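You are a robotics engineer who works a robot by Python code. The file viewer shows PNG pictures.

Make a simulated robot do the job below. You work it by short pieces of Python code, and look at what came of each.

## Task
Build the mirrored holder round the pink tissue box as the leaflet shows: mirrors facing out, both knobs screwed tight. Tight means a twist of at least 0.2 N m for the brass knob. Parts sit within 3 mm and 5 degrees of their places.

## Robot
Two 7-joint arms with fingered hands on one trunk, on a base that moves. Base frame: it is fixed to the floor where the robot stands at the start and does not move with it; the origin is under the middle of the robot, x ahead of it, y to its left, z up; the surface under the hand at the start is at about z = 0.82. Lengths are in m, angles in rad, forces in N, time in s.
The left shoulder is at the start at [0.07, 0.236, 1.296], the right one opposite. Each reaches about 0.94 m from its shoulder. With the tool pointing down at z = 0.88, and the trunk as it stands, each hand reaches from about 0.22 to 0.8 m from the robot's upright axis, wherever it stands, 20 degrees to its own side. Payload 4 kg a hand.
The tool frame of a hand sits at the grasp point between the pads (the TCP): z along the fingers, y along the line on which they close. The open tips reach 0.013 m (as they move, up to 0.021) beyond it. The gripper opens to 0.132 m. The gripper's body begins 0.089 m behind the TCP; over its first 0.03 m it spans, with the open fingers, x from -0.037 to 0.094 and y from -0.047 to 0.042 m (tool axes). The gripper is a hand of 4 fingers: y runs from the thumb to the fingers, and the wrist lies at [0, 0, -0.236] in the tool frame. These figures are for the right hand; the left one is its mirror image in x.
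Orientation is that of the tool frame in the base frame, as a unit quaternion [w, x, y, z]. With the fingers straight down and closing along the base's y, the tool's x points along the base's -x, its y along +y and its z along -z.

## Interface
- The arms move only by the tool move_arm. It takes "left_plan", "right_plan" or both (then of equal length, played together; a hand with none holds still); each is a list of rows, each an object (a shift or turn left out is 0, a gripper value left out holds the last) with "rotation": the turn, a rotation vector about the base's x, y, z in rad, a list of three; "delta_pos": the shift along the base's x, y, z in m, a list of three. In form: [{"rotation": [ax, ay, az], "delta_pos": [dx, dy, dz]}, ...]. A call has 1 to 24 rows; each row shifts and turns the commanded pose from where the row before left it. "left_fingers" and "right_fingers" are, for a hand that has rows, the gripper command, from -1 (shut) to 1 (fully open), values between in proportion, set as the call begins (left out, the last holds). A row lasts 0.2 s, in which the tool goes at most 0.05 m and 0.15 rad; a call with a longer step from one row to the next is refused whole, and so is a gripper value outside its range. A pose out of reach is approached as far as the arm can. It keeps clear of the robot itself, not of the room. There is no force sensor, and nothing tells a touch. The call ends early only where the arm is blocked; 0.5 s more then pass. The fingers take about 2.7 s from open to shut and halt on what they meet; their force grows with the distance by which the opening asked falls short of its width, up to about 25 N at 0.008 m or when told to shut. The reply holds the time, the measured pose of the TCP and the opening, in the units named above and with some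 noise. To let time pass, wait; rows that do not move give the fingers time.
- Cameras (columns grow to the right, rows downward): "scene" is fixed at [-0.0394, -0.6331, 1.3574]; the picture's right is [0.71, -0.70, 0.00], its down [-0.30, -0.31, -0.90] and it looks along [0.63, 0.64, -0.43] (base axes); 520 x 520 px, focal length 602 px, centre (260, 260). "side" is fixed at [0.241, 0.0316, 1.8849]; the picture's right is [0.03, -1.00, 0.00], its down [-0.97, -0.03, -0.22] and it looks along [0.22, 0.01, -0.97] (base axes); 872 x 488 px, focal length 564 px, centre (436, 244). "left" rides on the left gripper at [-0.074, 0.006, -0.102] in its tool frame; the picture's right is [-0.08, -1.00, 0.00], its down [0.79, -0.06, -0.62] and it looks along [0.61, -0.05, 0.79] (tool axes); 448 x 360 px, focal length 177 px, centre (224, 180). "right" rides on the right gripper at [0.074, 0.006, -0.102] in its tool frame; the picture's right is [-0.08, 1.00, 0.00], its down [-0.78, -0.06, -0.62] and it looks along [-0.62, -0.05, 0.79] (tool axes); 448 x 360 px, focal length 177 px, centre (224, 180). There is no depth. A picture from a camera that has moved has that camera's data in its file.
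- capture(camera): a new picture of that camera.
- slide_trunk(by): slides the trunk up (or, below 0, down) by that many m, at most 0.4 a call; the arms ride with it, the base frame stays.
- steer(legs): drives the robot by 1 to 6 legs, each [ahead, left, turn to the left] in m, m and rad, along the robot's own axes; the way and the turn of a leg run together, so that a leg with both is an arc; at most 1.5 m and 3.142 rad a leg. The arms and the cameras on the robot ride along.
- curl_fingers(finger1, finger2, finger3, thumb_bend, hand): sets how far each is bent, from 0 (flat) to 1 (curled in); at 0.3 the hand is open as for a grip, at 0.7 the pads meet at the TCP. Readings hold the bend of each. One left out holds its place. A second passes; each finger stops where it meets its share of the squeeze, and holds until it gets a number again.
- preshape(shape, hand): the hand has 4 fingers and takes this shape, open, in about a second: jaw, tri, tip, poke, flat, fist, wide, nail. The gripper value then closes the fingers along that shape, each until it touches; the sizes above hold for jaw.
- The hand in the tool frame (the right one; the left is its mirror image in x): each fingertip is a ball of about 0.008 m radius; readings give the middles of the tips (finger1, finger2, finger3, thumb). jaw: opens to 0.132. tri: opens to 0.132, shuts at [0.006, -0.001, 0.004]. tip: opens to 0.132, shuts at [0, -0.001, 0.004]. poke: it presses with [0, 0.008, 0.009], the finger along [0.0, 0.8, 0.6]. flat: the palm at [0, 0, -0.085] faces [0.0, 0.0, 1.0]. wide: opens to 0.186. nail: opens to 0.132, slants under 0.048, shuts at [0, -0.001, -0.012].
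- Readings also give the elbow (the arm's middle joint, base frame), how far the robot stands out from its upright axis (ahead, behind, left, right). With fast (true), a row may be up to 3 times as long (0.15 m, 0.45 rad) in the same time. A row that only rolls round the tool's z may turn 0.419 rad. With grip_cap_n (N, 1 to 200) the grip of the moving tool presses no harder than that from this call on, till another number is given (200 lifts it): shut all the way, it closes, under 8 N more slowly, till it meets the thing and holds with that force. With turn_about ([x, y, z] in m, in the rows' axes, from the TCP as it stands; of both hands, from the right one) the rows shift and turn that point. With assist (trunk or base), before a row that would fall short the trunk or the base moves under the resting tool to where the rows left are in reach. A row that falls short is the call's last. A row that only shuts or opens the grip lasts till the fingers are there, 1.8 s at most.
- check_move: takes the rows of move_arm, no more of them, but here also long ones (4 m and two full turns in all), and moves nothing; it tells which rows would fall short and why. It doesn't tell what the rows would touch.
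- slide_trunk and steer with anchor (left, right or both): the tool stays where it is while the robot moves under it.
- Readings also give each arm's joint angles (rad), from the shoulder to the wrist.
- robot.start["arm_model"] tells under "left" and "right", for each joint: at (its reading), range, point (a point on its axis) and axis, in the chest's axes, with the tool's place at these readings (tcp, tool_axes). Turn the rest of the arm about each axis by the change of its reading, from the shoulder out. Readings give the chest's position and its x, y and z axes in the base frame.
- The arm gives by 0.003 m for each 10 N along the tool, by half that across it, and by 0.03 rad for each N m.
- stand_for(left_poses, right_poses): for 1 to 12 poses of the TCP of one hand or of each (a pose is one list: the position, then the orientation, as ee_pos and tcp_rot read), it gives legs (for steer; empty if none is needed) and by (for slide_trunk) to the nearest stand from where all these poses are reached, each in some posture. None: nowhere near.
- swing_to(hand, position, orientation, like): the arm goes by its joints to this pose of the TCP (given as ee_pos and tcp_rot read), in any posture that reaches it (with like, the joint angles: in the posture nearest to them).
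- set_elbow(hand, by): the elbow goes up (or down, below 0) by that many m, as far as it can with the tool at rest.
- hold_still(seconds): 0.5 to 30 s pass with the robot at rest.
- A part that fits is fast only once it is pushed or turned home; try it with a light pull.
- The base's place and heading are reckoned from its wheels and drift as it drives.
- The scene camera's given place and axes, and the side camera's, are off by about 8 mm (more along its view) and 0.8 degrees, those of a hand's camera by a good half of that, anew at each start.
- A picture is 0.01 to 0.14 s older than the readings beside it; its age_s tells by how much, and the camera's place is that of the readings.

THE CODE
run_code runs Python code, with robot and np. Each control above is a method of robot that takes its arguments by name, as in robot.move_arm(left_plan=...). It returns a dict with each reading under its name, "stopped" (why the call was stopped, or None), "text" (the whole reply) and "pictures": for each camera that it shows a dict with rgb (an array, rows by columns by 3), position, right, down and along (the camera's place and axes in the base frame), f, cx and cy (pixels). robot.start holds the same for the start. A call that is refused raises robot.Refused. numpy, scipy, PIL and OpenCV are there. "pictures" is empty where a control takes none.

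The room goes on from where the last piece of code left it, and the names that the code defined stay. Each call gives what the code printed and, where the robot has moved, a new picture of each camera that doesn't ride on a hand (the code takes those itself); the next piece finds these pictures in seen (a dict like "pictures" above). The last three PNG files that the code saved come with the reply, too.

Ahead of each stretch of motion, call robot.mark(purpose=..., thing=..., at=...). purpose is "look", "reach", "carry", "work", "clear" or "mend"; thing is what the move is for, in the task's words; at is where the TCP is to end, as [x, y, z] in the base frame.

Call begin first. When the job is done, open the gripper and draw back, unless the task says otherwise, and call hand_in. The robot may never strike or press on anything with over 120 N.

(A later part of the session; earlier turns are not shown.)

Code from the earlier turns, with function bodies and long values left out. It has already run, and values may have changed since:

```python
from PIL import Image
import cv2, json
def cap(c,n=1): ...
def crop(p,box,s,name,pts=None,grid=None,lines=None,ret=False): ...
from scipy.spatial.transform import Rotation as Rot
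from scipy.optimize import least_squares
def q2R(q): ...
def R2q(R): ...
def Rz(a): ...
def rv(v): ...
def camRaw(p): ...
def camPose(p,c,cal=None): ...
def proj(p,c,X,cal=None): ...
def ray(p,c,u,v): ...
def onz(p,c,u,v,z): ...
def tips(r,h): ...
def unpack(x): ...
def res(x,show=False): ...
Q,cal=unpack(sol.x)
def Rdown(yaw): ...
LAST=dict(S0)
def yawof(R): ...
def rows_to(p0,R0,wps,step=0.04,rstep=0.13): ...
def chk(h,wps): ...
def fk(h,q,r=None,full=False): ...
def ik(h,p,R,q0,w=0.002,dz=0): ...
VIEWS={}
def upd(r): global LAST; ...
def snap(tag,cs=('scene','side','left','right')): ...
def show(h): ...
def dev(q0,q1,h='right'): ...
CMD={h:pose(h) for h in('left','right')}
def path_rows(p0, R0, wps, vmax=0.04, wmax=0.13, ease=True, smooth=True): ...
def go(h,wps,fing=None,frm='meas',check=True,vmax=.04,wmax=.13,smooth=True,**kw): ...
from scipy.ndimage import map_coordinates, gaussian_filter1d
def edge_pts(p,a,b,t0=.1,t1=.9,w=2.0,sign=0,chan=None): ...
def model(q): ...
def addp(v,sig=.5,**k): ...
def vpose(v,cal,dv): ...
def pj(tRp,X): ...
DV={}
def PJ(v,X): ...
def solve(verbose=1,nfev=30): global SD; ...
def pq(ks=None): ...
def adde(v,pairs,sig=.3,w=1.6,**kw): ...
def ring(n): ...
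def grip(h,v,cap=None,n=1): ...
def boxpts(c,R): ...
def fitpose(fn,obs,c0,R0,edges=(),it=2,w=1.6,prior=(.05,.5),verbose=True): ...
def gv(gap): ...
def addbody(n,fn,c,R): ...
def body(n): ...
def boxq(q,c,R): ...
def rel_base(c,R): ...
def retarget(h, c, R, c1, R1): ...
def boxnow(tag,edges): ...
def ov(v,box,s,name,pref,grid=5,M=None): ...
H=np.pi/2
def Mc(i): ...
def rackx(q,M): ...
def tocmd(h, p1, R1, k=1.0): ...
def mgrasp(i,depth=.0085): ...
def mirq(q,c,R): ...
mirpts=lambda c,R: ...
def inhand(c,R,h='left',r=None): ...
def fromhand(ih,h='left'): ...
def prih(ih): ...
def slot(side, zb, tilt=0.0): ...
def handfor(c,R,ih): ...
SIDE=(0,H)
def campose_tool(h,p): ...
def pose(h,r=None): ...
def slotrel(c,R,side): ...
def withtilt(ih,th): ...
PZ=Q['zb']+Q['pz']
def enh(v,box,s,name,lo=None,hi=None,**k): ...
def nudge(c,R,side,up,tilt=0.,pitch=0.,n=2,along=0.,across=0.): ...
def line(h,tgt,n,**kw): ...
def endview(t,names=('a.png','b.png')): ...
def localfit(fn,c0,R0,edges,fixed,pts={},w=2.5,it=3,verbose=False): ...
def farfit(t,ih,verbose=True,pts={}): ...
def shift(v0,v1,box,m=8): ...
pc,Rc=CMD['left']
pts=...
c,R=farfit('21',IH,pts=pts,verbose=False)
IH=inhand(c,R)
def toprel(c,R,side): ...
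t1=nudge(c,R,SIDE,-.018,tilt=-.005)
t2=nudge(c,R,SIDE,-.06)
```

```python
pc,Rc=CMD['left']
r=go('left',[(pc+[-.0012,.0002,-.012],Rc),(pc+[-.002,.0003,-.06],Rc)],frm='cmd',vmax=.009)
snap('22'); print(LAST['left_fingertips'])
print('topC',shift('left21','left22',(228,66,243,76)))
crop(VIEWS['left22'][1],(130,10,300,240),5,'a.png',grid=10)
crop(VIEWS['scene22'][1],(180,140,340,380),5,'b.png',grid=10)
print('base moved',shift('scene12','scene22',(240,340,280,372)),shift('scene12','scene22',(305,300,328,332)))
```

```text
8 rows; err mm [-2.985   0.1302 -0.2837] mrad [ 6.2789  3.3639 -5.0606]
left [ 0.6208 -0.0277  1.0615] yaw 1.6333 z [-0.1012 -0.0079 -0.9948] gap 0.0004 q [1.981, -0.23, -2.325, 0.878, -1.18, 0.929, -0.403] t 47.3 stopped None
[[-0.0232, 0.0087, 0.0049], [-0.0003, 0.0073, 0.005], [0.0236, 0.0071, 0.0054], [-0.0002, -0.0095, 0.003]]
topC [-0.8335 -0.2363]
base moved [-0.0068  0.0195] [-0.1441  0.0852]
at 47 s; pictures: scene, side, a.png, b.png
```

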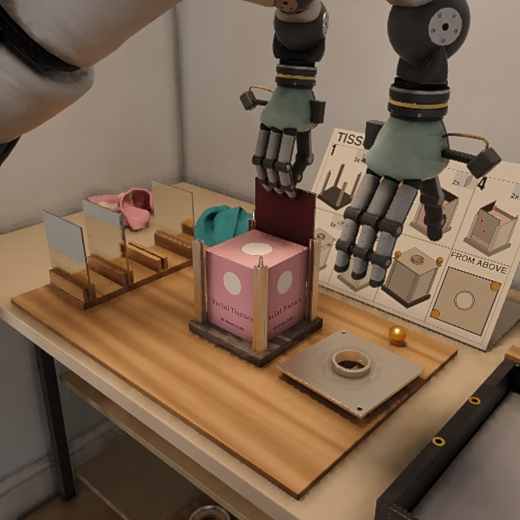

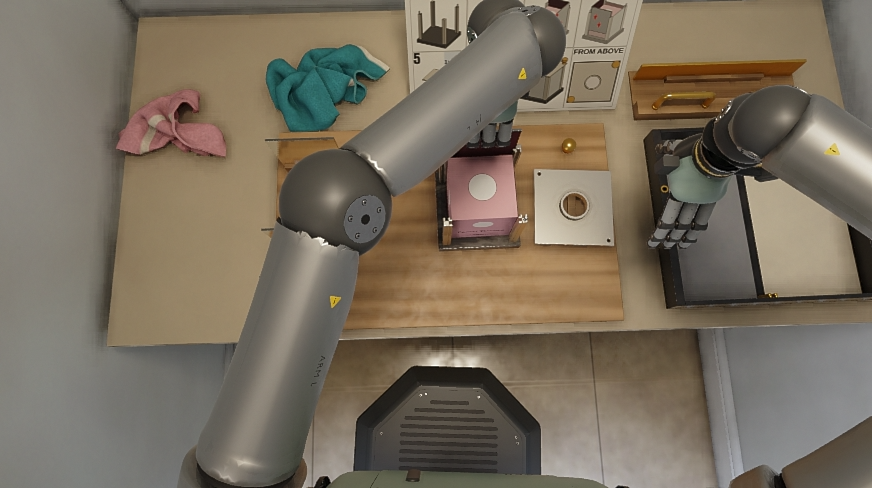

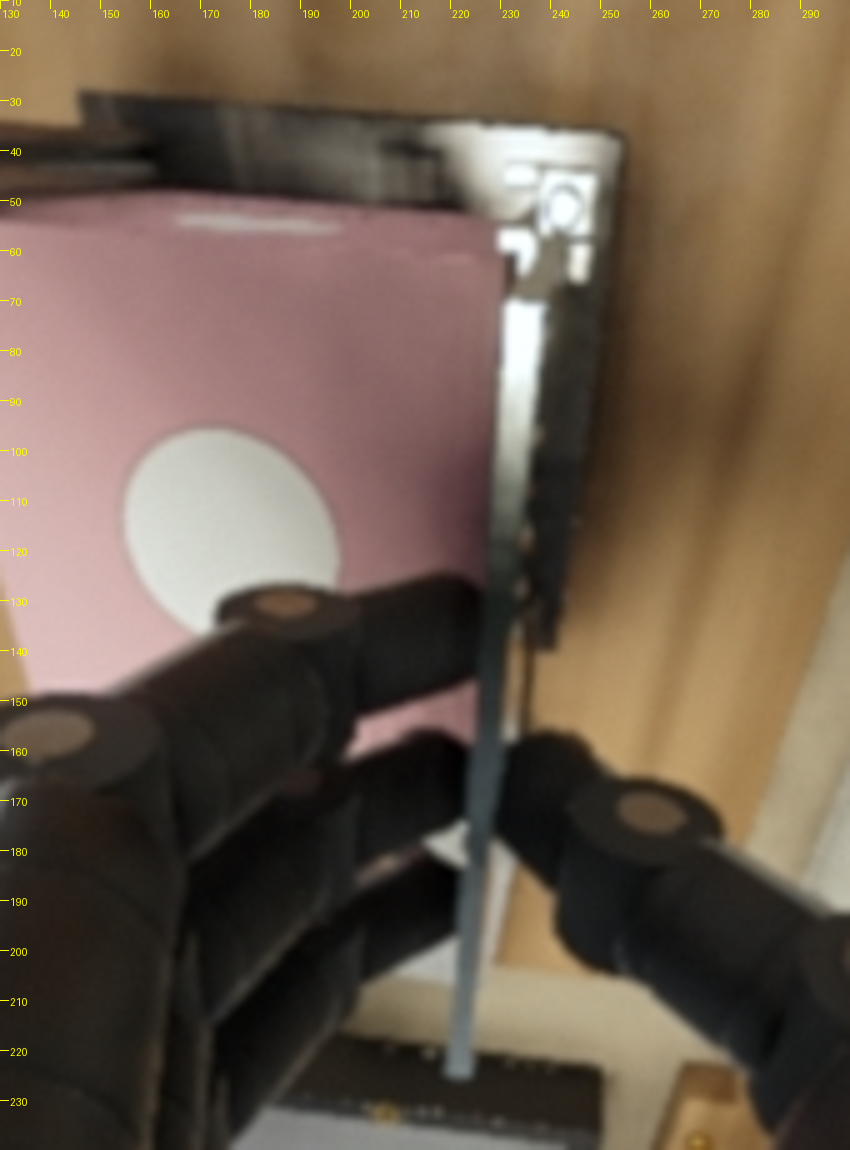

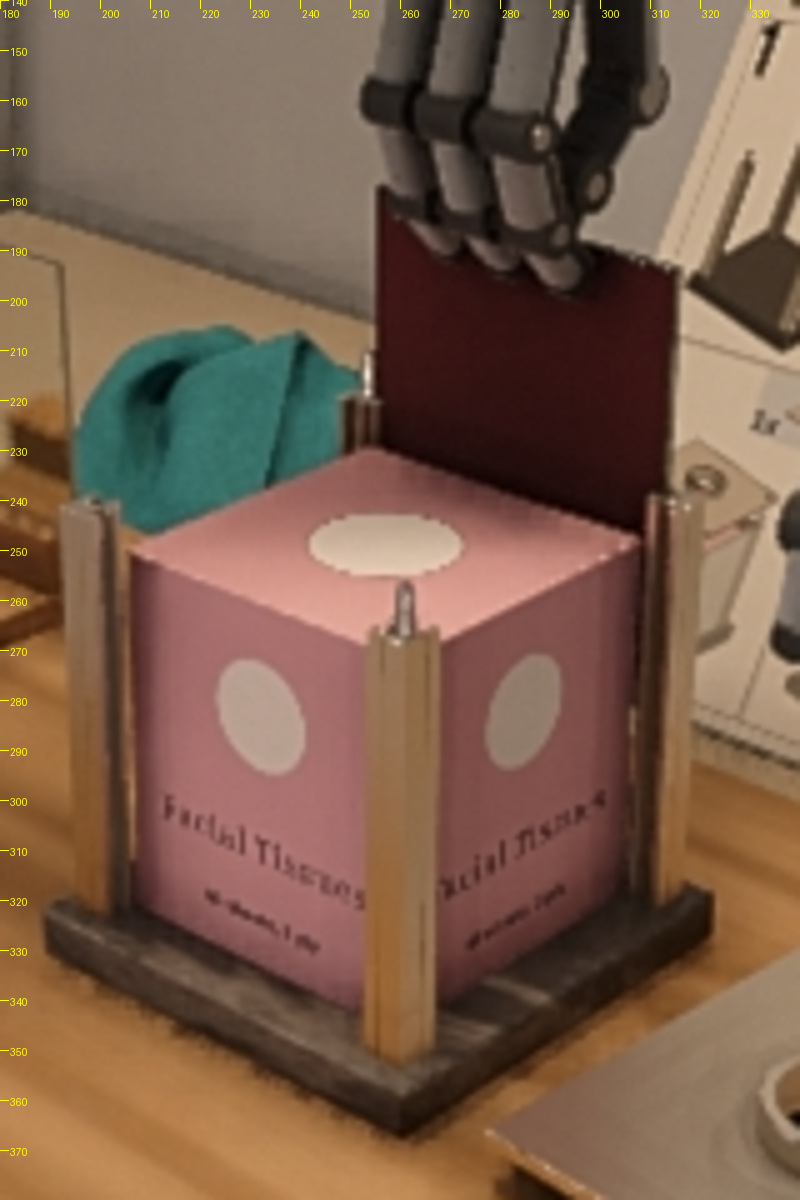

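```python
pc,Rc=CMD['left']
rows=[dict(delta_pos=[0,0,-d],rotation=[0,0,0]) for d in(.005,.01,.012,.012,.012,.009,.006,.003)]
r=upd(robot.move_arm(left_plan=rows)); CMD['left']=(pc+[0,0,-.069],Rc); show('left')
snap('23')
r=grip('left',-1,1,n=3)
snap('24')
a=crop(VIEWS['left23'][1],(170,20,300,240),5,None,grid=10,ret=True); b=crop(VIEWS['left24'][1],(170,20,300,240),5,None,grid=10,ret=True)
def side_by(ims,name):
    im=Image.new('RGB',(sum(i.width for i in ims),max(i.height for i in ims))); x=0
    for i in ims: im.paste(i,(x,0)); x+=i.width
    im.save(name)
side_by([a,b],'a.png')
side_by([crop(VIEWS['scene'+t][1],(235,185,330,265),8,None,grid=10,ret=True) for t in('23','24')],'b.png')
```

```text
left [ 0.6212 -0.0277  0.9927] yaw 1.6336 z [-0.1004 -0.0103 -0.9949] gap 0.0004 q [1.859, -0.215, -2.311, 0.883, -1.117, 0.805, -0.361] t 49.2 stopped None
left [ 0.6211 -0.0277  0.9927] yaw 1.6335 z [-0.1002 -0.0099 -0.9949] gap 0.0 q [1.859, -0.215, -2.311, 0.883, -1.119, 0.805, -0.361] t 50.3 stopped None
[0.7, 0.69, 0.7, 0.7] [[-0.0225, 0.0089, 0.0052], [-0.0003, 0.009, 0.0058], [0.0226, 0.0079, 0.006], [-0.0003, -0.0103, 0.0039]]
at 50 s; pictures: scene, side, a.png, b.png
```

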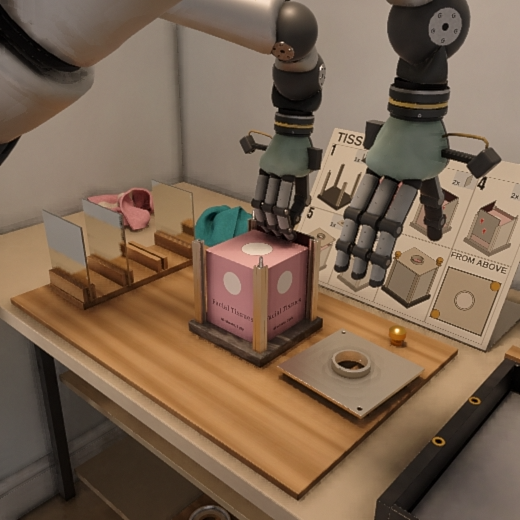

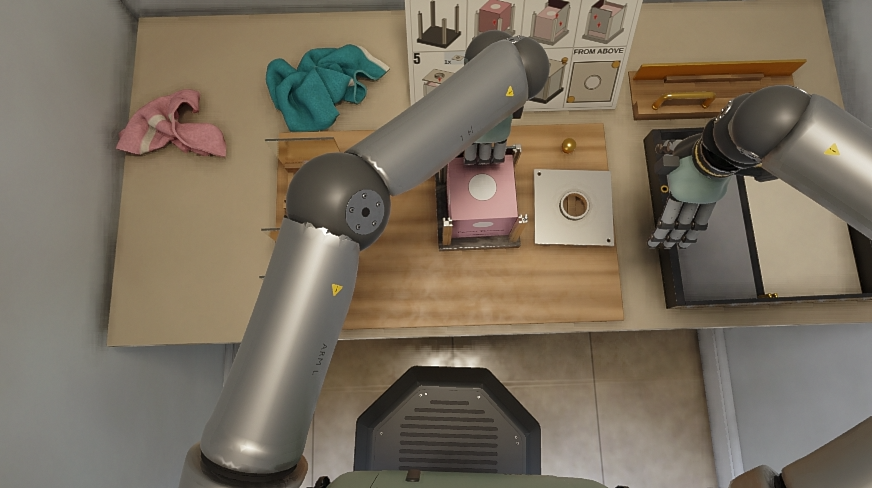

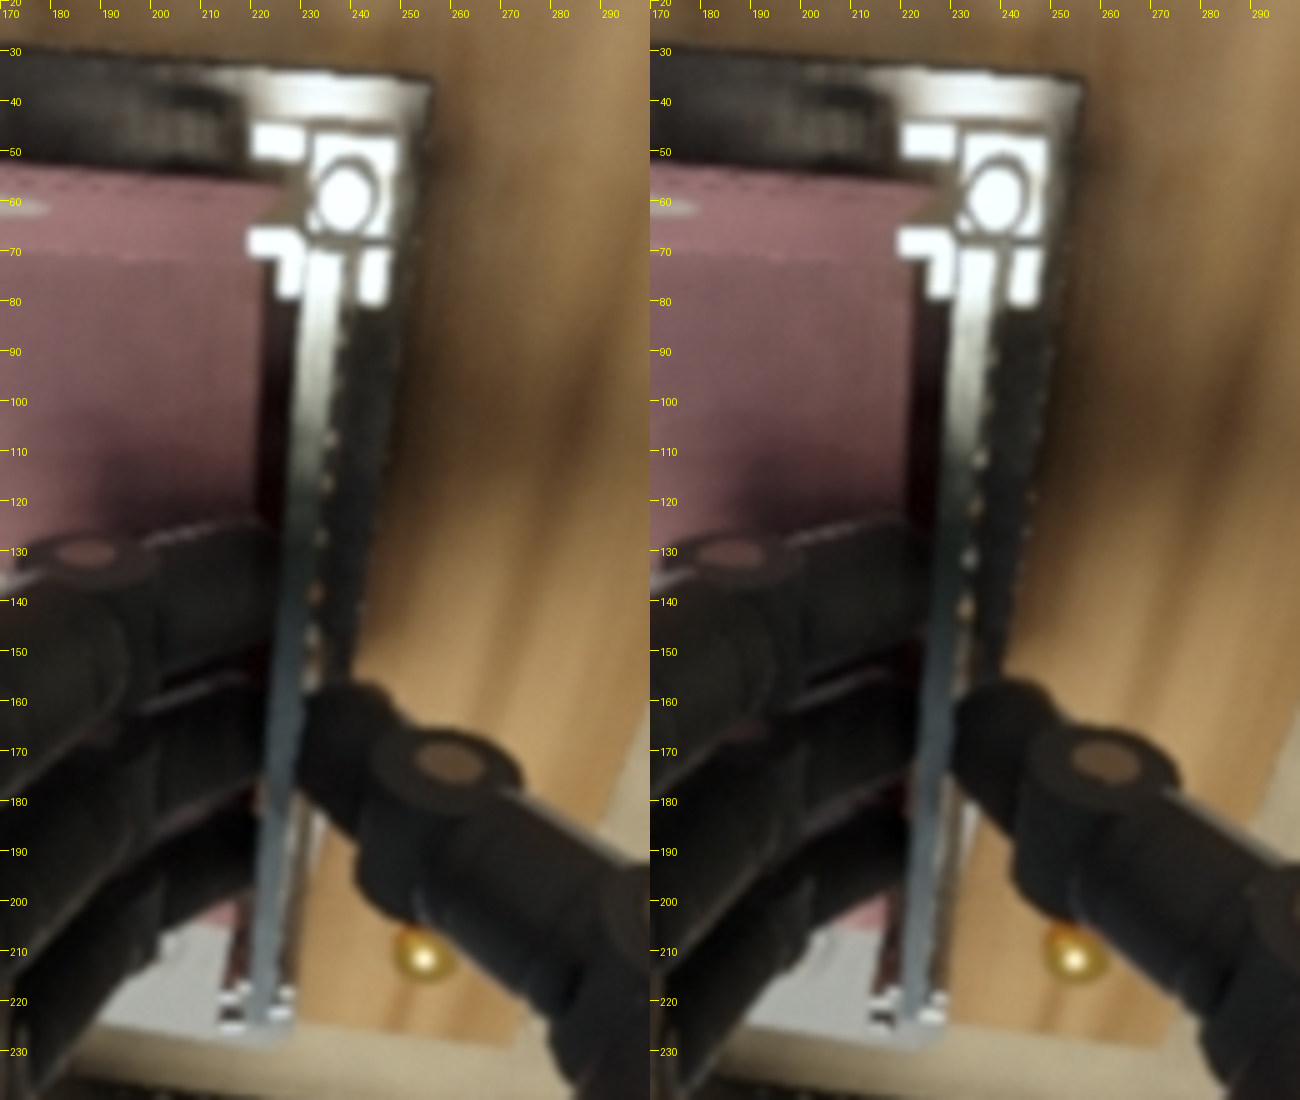

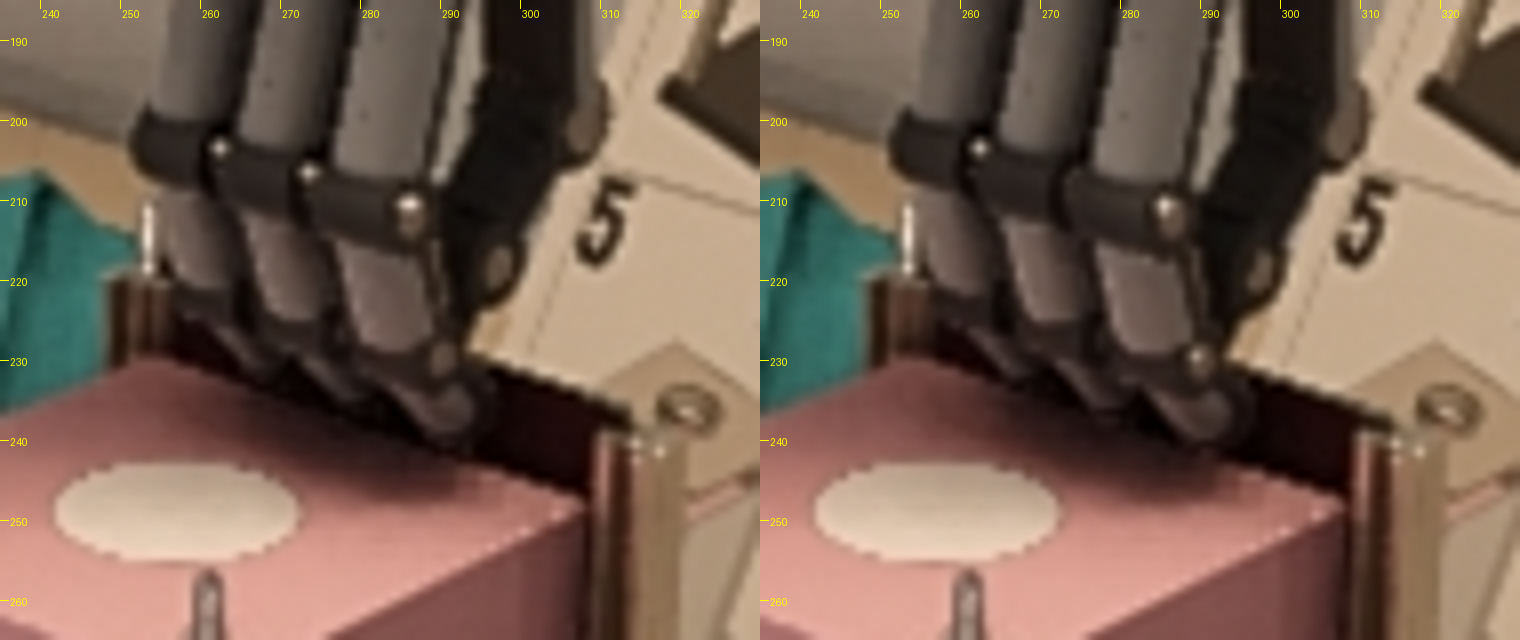

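```python
robot.mark(purpose='clear',thing='mirror for the far side',at=[.62,-.027,1.04])
r=grip('left',gv(.02),15)
snap('25')
crop(VIEWS['left25'][1],(170,20,300,240),5,'a.png',grid=10)
crop(VIEWS['scene25'][1],(235,185,330,265),10,'b.png',grid=10)
c,R=slot(SIDE,Q['zb']+Q['at'])
Mm=mirpts(c,R); print({k:PJ('scene25',Mm[k])[0].round(1).tolist() for k in('tDF','tDT','tCF')},{k:PJ('left25',Mm[k])[0].round(1).tolist() for k in('tDF','tDT','tCF')})
```

```text
left [ 0.6219 -0.0274  0.9934] yaw 1.6333 z [-0.0996 -0.0081 -0.995 ] gap 0.0191 q [1.861, -0.215, -2.311, 0.883, -1.119, 0.806, -0.363] t 51.6 stopped None
[0.64, 0.64, 0.64, 0.64] [[-0.0226, 0.0185, 0.0046], [0.0005, 0.018, 0.0066], [0.0228, 0.0179, 0.0055], [0.0003, -0.0188, 0.003]]
{'tDF': [313.1, 241.3], 'tDT': [314.7, 240.6], 'tCF': [255.1, 221.4]} {'tDF': [220.7, 219.4], 'tDT': [225.0, 219.9], 'tCF': [232.3, 70.9]}
at 52 s; pictures: scene, side, a.png, b.png
```

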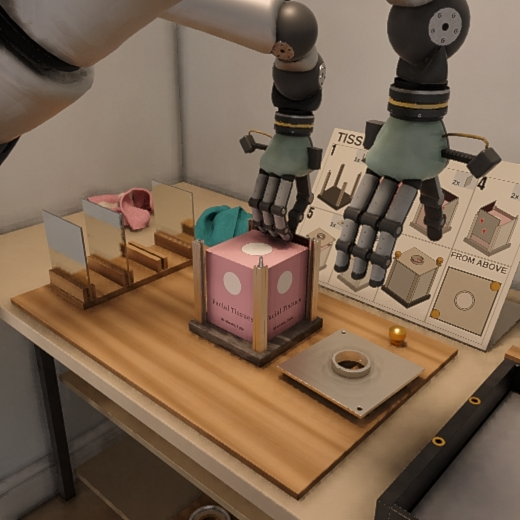

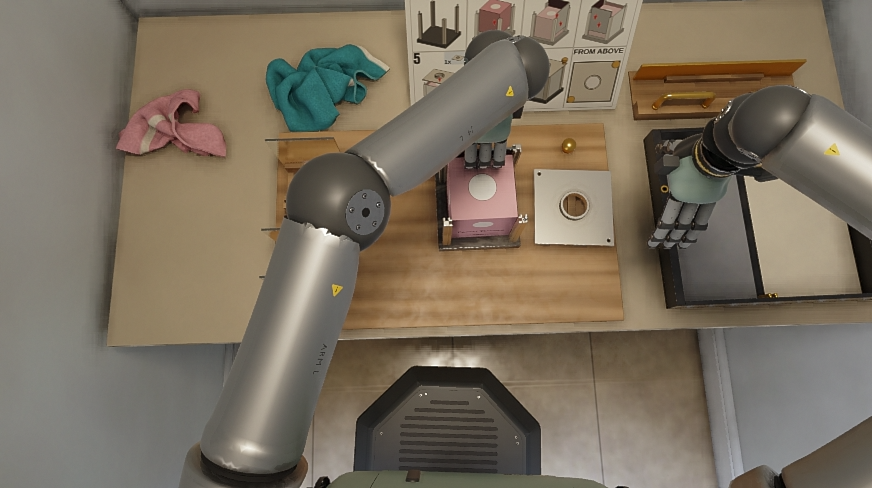

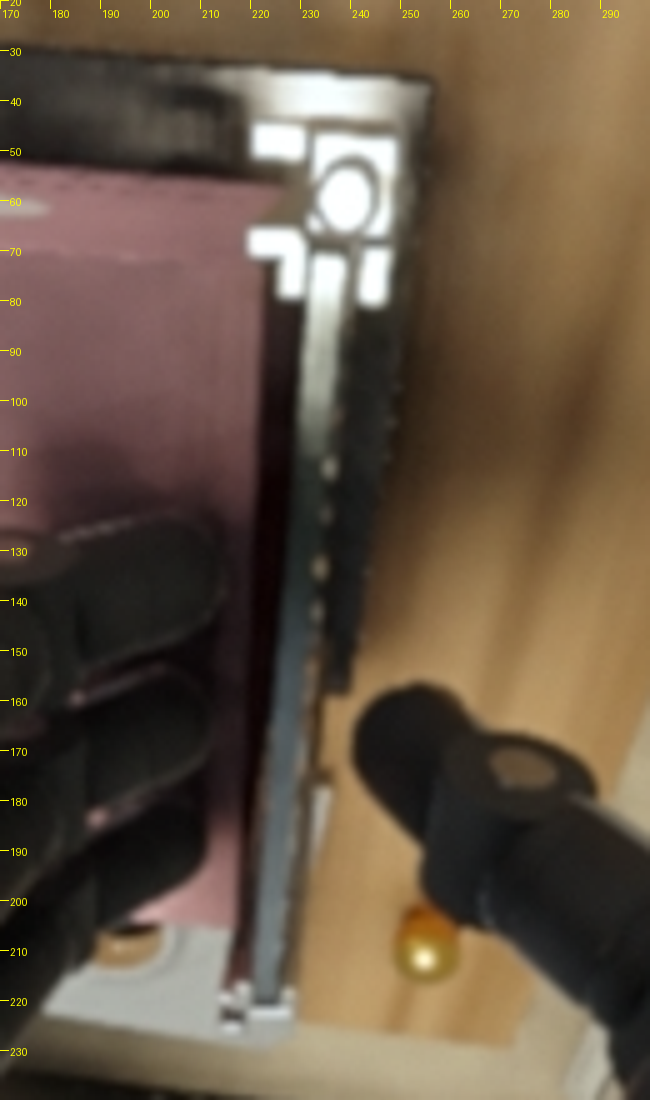

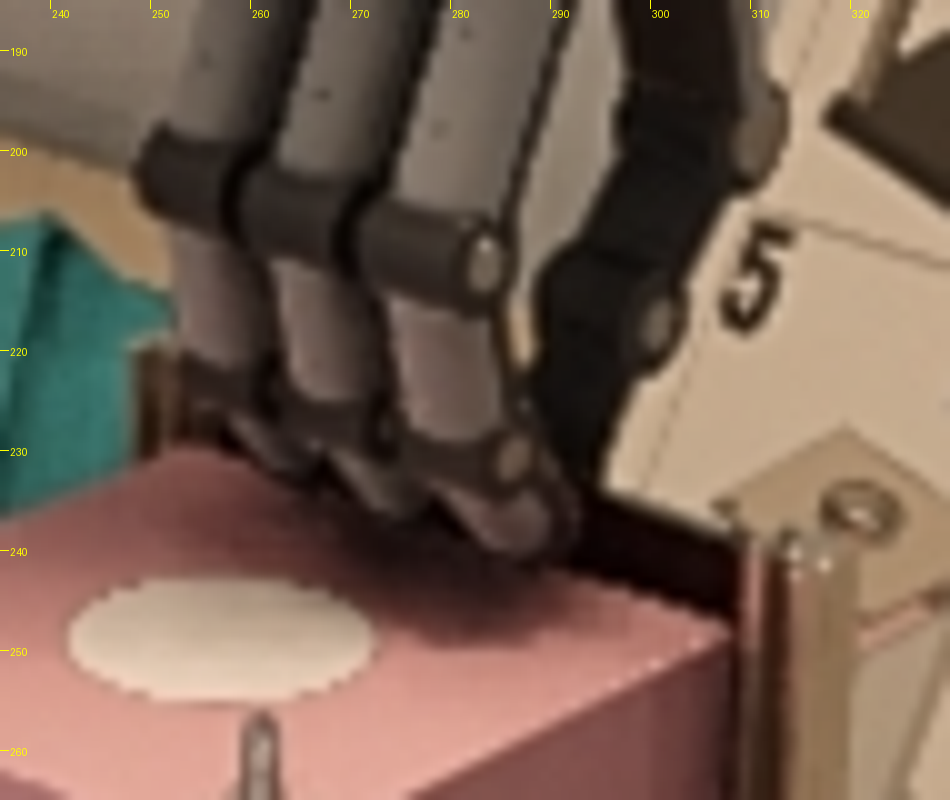

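```python
OFF=np.array([-.0018,.0006,.0006])
TH=.09
IH0=(np.array([0,-.0005,-.0042])+rv([TH,0,0])@[0,0,Q['mh']/2],rv([TH,0,0]))
def rackpose(i):
    R=Rz(Q['mya'])@rv([0,-Q['mle'],0])@Rdown(H); return Mc(i)+R[:,2]*Q['mh']/2,R
g,Rg=handfor(*rackpose(4),IH0); print(g,Rg[:,2])
pc,Rc=CMD['left']
robot.mark(purpose='reach',thing='mirror for the left side',at=g.tolist())
r=go('left',[(pc+[0,0,.04],Rc),([.627,.06,1.05],Rc),(g-OFF+[0,-.03,.045],Rg),(g-OFF+[0,0,.018],Rg),(g-OFF,Rg)],frm='cmd',fing=gv(.024),vmax=.035)
snap('26')
crop(VIEWS['left26'][1],(120,30,340,260),4,'a.png',grid=10)
crop(VIEWS['scene26'][1],(185,195,330,290),9,'b.png',grid=10)
print(pose('left')[0]-g)
```

```text
[0.6343 0.2859 0.981 ] [-0.0635 -0.0037 -0.998 ]
13 rows; err mm [-3.962   2.0685  0.2285] mrad [ 4.2904 -2.1754 -3.1808]
left [0.6322 0.2874 0.9806] yaw 1.626 z [-0.0613  0.0008 -0.9981] gap 0.0232 q [1.904, 0.468, -2.299, 1.22, -1.171, 0.51, -0.787] t 54.8 stopped None
[-0.0022  0.0015 -0.0004]
at 55 s; pictures: scene, side, a.png, b.png
```

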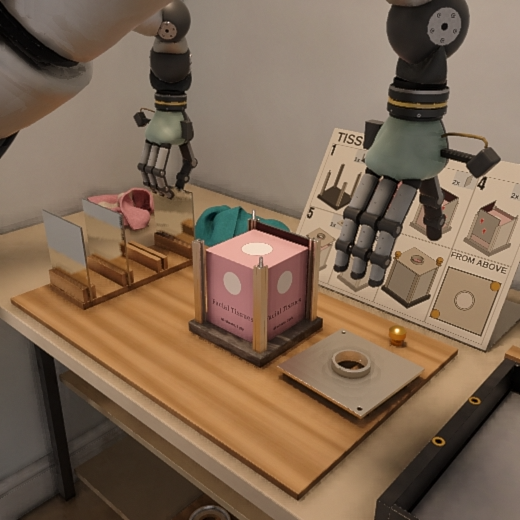

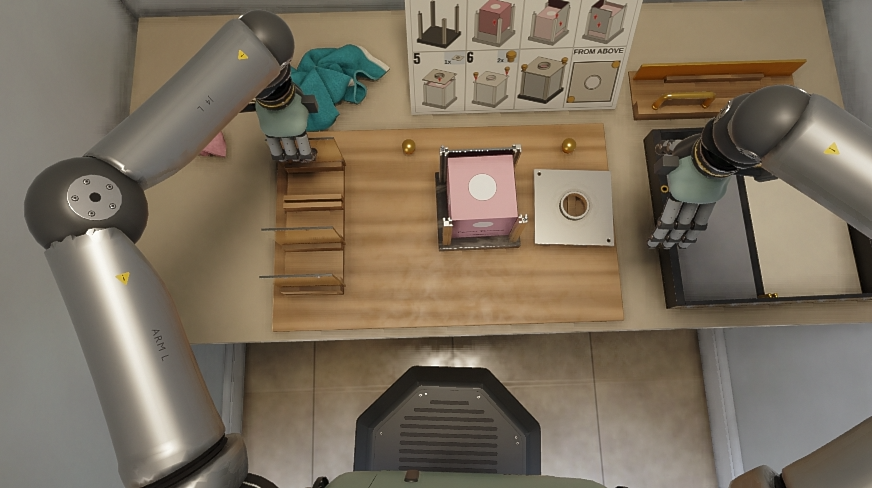

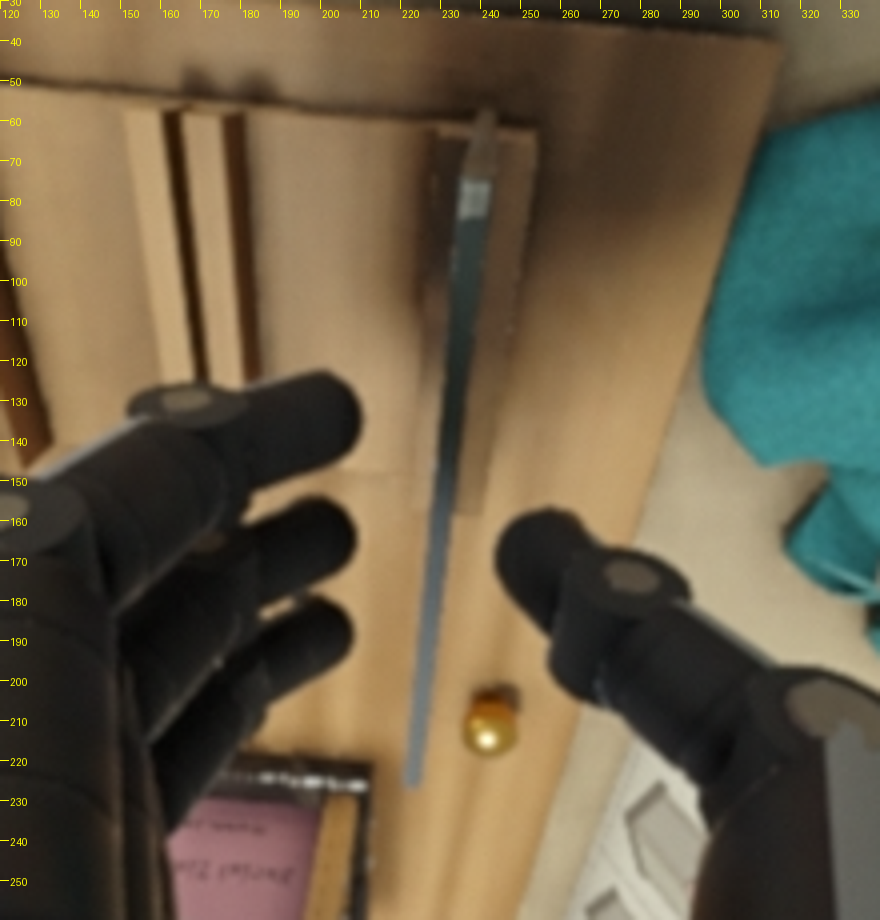

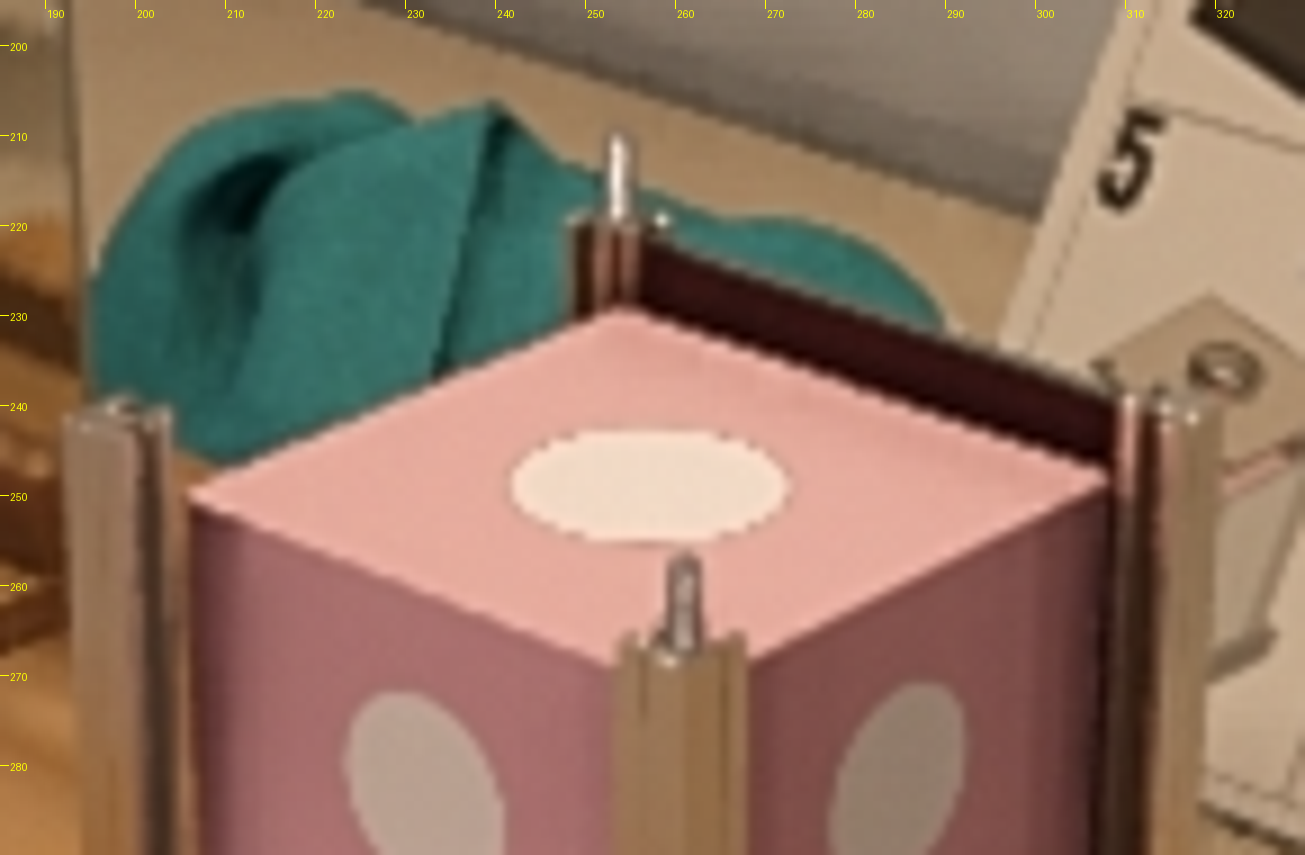

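```python
r=grip('left',-1,15)
snap('27',['left'])
SIDE=(H,0); cs,Rs=slot(SIDE,PZ)
robot.mark(purpose='carry',thing='mirror for the left side',at=[cs[0],cs[1],.993])
pc,Rc=CMD['left']
r=go('left',[(pc+[-.0005,0,.02],Rc),(pc+[-.001,0,.05],Rc)],frm='cmd',vmax=.016)
snap('28'); print(LAST['left_fingertips'],LAST['left_bend'])
side_by([crop(VIEWS['left'+t][1],(190,40,280,240),6,None,grid=10,ret=True) for t in('27','28')],'a.png')
crop(VIEWS['scene28'][1],(130,110,220,270),6,'b.png',grid=10)
```

```text
left [0.6341 0.2857 0.9818] yaw 1.6264 z [-0.063   0.0004 -0.998 ] gap 0.0006 q [1.902, 0.457, -2.299, 1.208, -1.173, 0.515, -0.791] t 57.1 stopped None
[0.71, 0.71, 0.71, 0.69] [[-0.0226, 0.0069, 0.0053], [0.001, 0.0056, 0.0055], [0.0235, 0.0061, 0.0049], [-0.0005, -0.01, 0.0027]]
5 rows; err mm [-1.606  -0.1524  1.2486] mrad [ 4.0752 -3.3893 -2.75  ]
left [0.6335 0.2852 1.0317] yaw 1.6264 z [-0.0601  0.0005 -0.9982] gap 0.0006 q [1.99, 0.459, -2.29, 1.22, -1.251, 0.564, -0.817] t 59.0 stopped None
[[-0.0226, 0.0069, 0.0053], [0.001, 0.0056, 0.0055], [0.0235, 0.0061, 0.0049], [-0.0005, -0.01, 0.0027]] [0.71, 0.71, 0.71, 0.69]
at 59 s; pictures: scene, side, a.png, b.png
```

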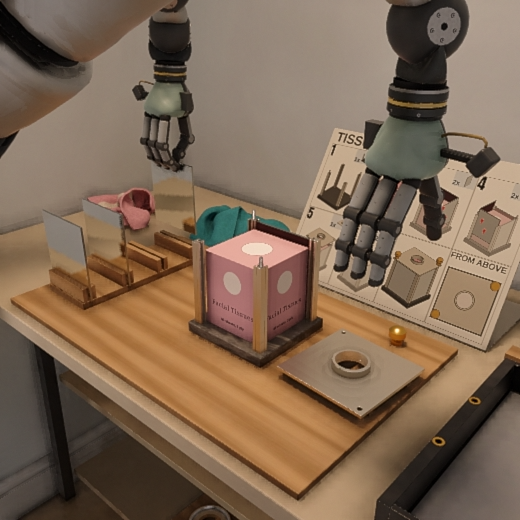

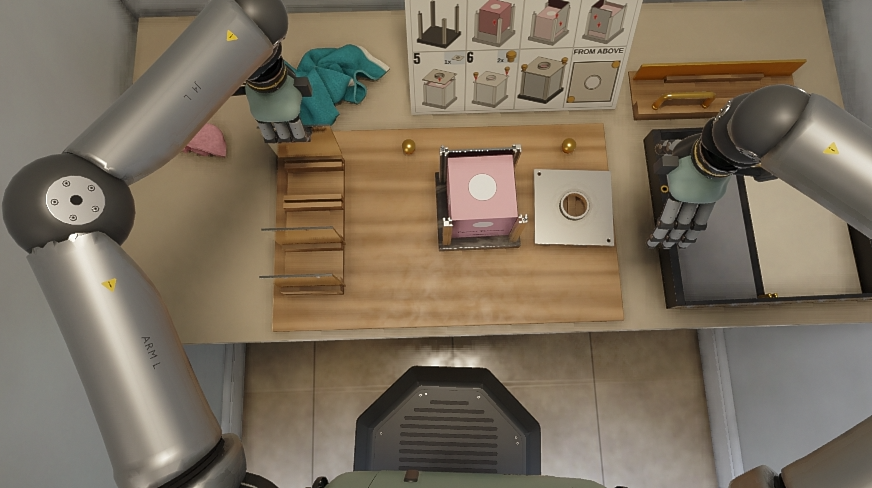

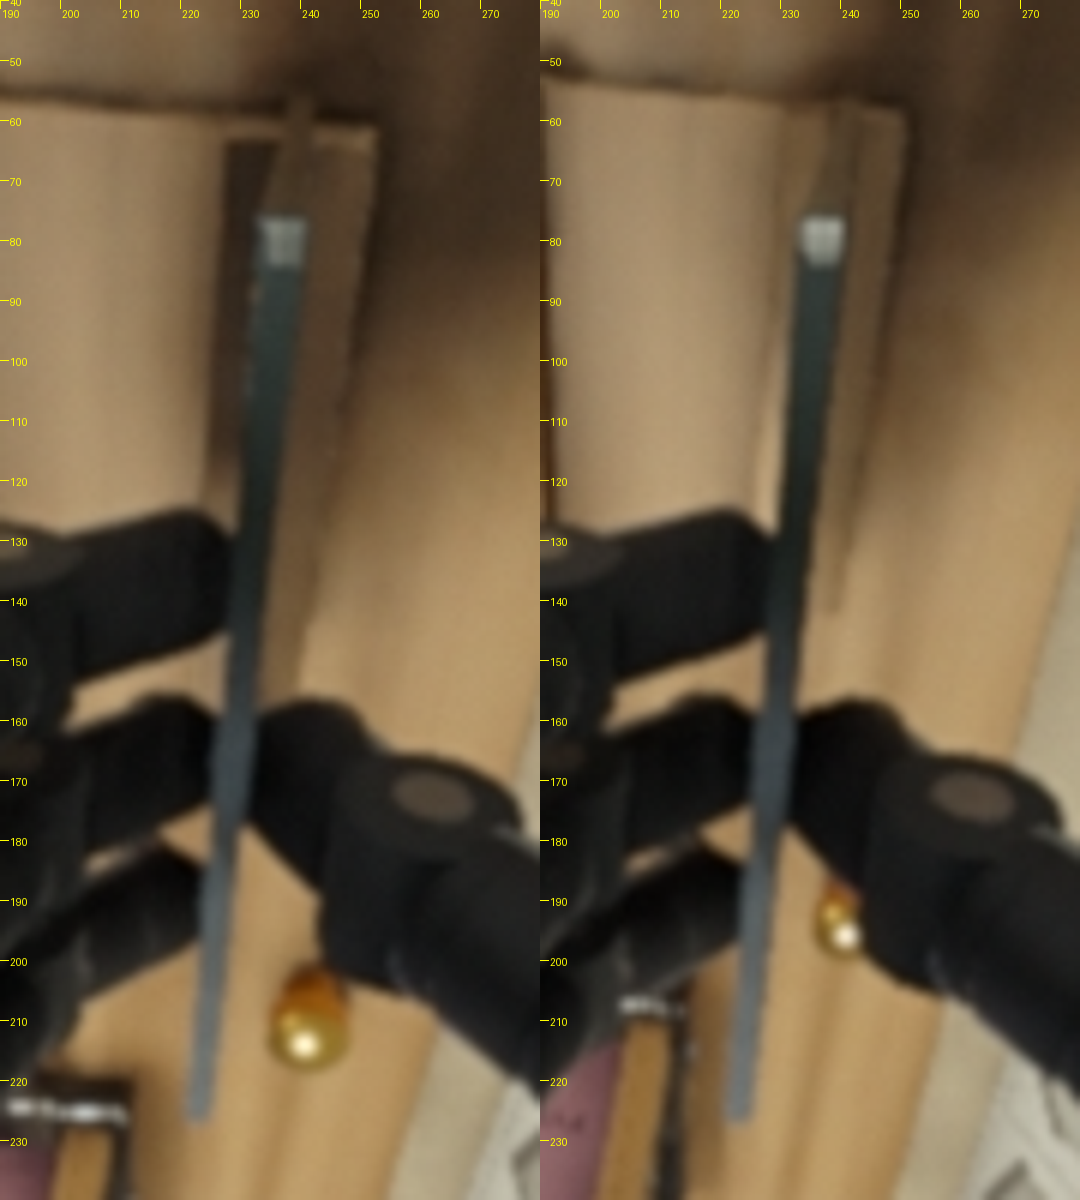

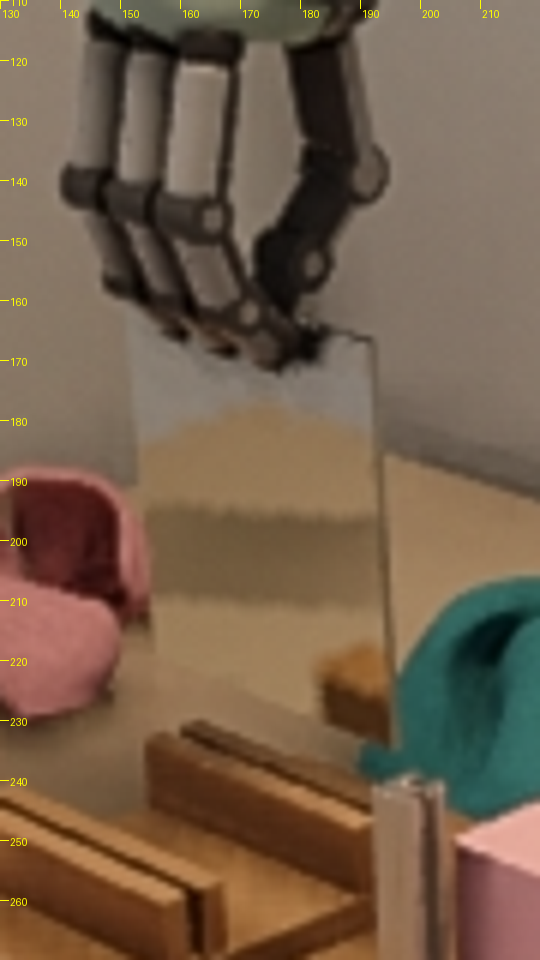

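```python
def ihfit(t,ih,**pts):
    v='left'+t; DV.pop(v,None); p,Rt=pose('left',t)
    c,R=fitpose(mirpts,{v:pts},p+Rt@ih[0],Rt@ih[1],prior=(.004,.03),verbose=False)
    ih=(Rt.T@(c-p),Rt.T@R); prih(ih); return ih
IH=ihfit('28',IH0,tCF=(232.7,75.8),tCT=(241,76.2),tDF=(220.7,227),tDT=(225,227.2),bC=(241.5,56.3))
p1,R1=handfor(*slot(SIDE,PZ+.02),IH); print(p1)
pc,Rc=CMD['left']
def mid(Ra,Rb,s): return rv(s*Rot.from_matrix(Rb@Ra.T).as_rotvec())@Ra
p1c=p1-OFF
r=go('left',[([.628,.265,1.11],mid(Rc,R1,.15)),([.59,.16,1.165],mid(Rc,R1,.65)),(p1c+[0,.004,.02],R1),(p1c+[0,0,.011],R1),(p1c,R1)],frm='cmd',vmax=.03,wmax=.12)
snap('29'); print(LAST['left_fingertips'])
endview('29')
crop(VIEWS['scene29'][1],(180,100,300,260),7,'b.png',grid=10)
crop(VIEWS['left29'][1],(130,10,340,240),5,'c.png',grid=10)
M=model(Q); print({k:PJ('left29',M[k])[0].round(1).tolist() for k in M if k[-2:]=='FL' and (k[0]=='p' or k[:2] in('st','at') or k[:4]=='B11t')})
```

```text
in hand: top mid [ 0.7144 -1.2489 -4.5906] rot [ 0.0923 -0.0067 -0.0118]
[0.5547 0.0338 1.1464]
16 rows; err mm [-1.0947  0.549   1.0624] mrad [ 1.2143 -4.7093  1.3491]
left [0.5555 0.0337 1.1469] yaw 0.0635 z [-0.0083  0.0927 -0.9957] gap 0.0011 q [2.313, 0.01, -2.218, 1.461, -1.155, 0.792, -1.742] t 63.3 stopped None
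[[-0.0226, 0.0069, 0.0053], [0.001, 0.0056, 0.0055], [0.0235, 0.0061, 0.0049], [-0.0005, -0.01, 0.0027]]
{'atFL': [236.8, 38.9], 'stFL': [241.2, 51.6], 'pc1c1FL': [238.0, 45.9], 'pc1lFL': [250.4, 46.9], 'ps1lFL': [250.0, 50.0], 'ps0lFL': [249.3, 55.6], 'pi0lFL': [249.0, 58.5], 'pli0FL': [245.8, 61.6], 'pls0FL': [243.5, 61.4], 'pls1FL': [239.0, 61.1], 'plc1FL': [236.6, 60.9], 'pi0i0FL': [246.2, 58.3], 'ps0c0FL': [244.8, 55.3], 'ps1c0FL': [245.4, 49.6], 'pc0s0FL': [244.1, 56.0], 'pc0s1FL': [239.5, 55.6], 'B11tFL': [247.8, 60.7]}
at 63 s; pictures: scene, side, a.png, b.png, c.png
```

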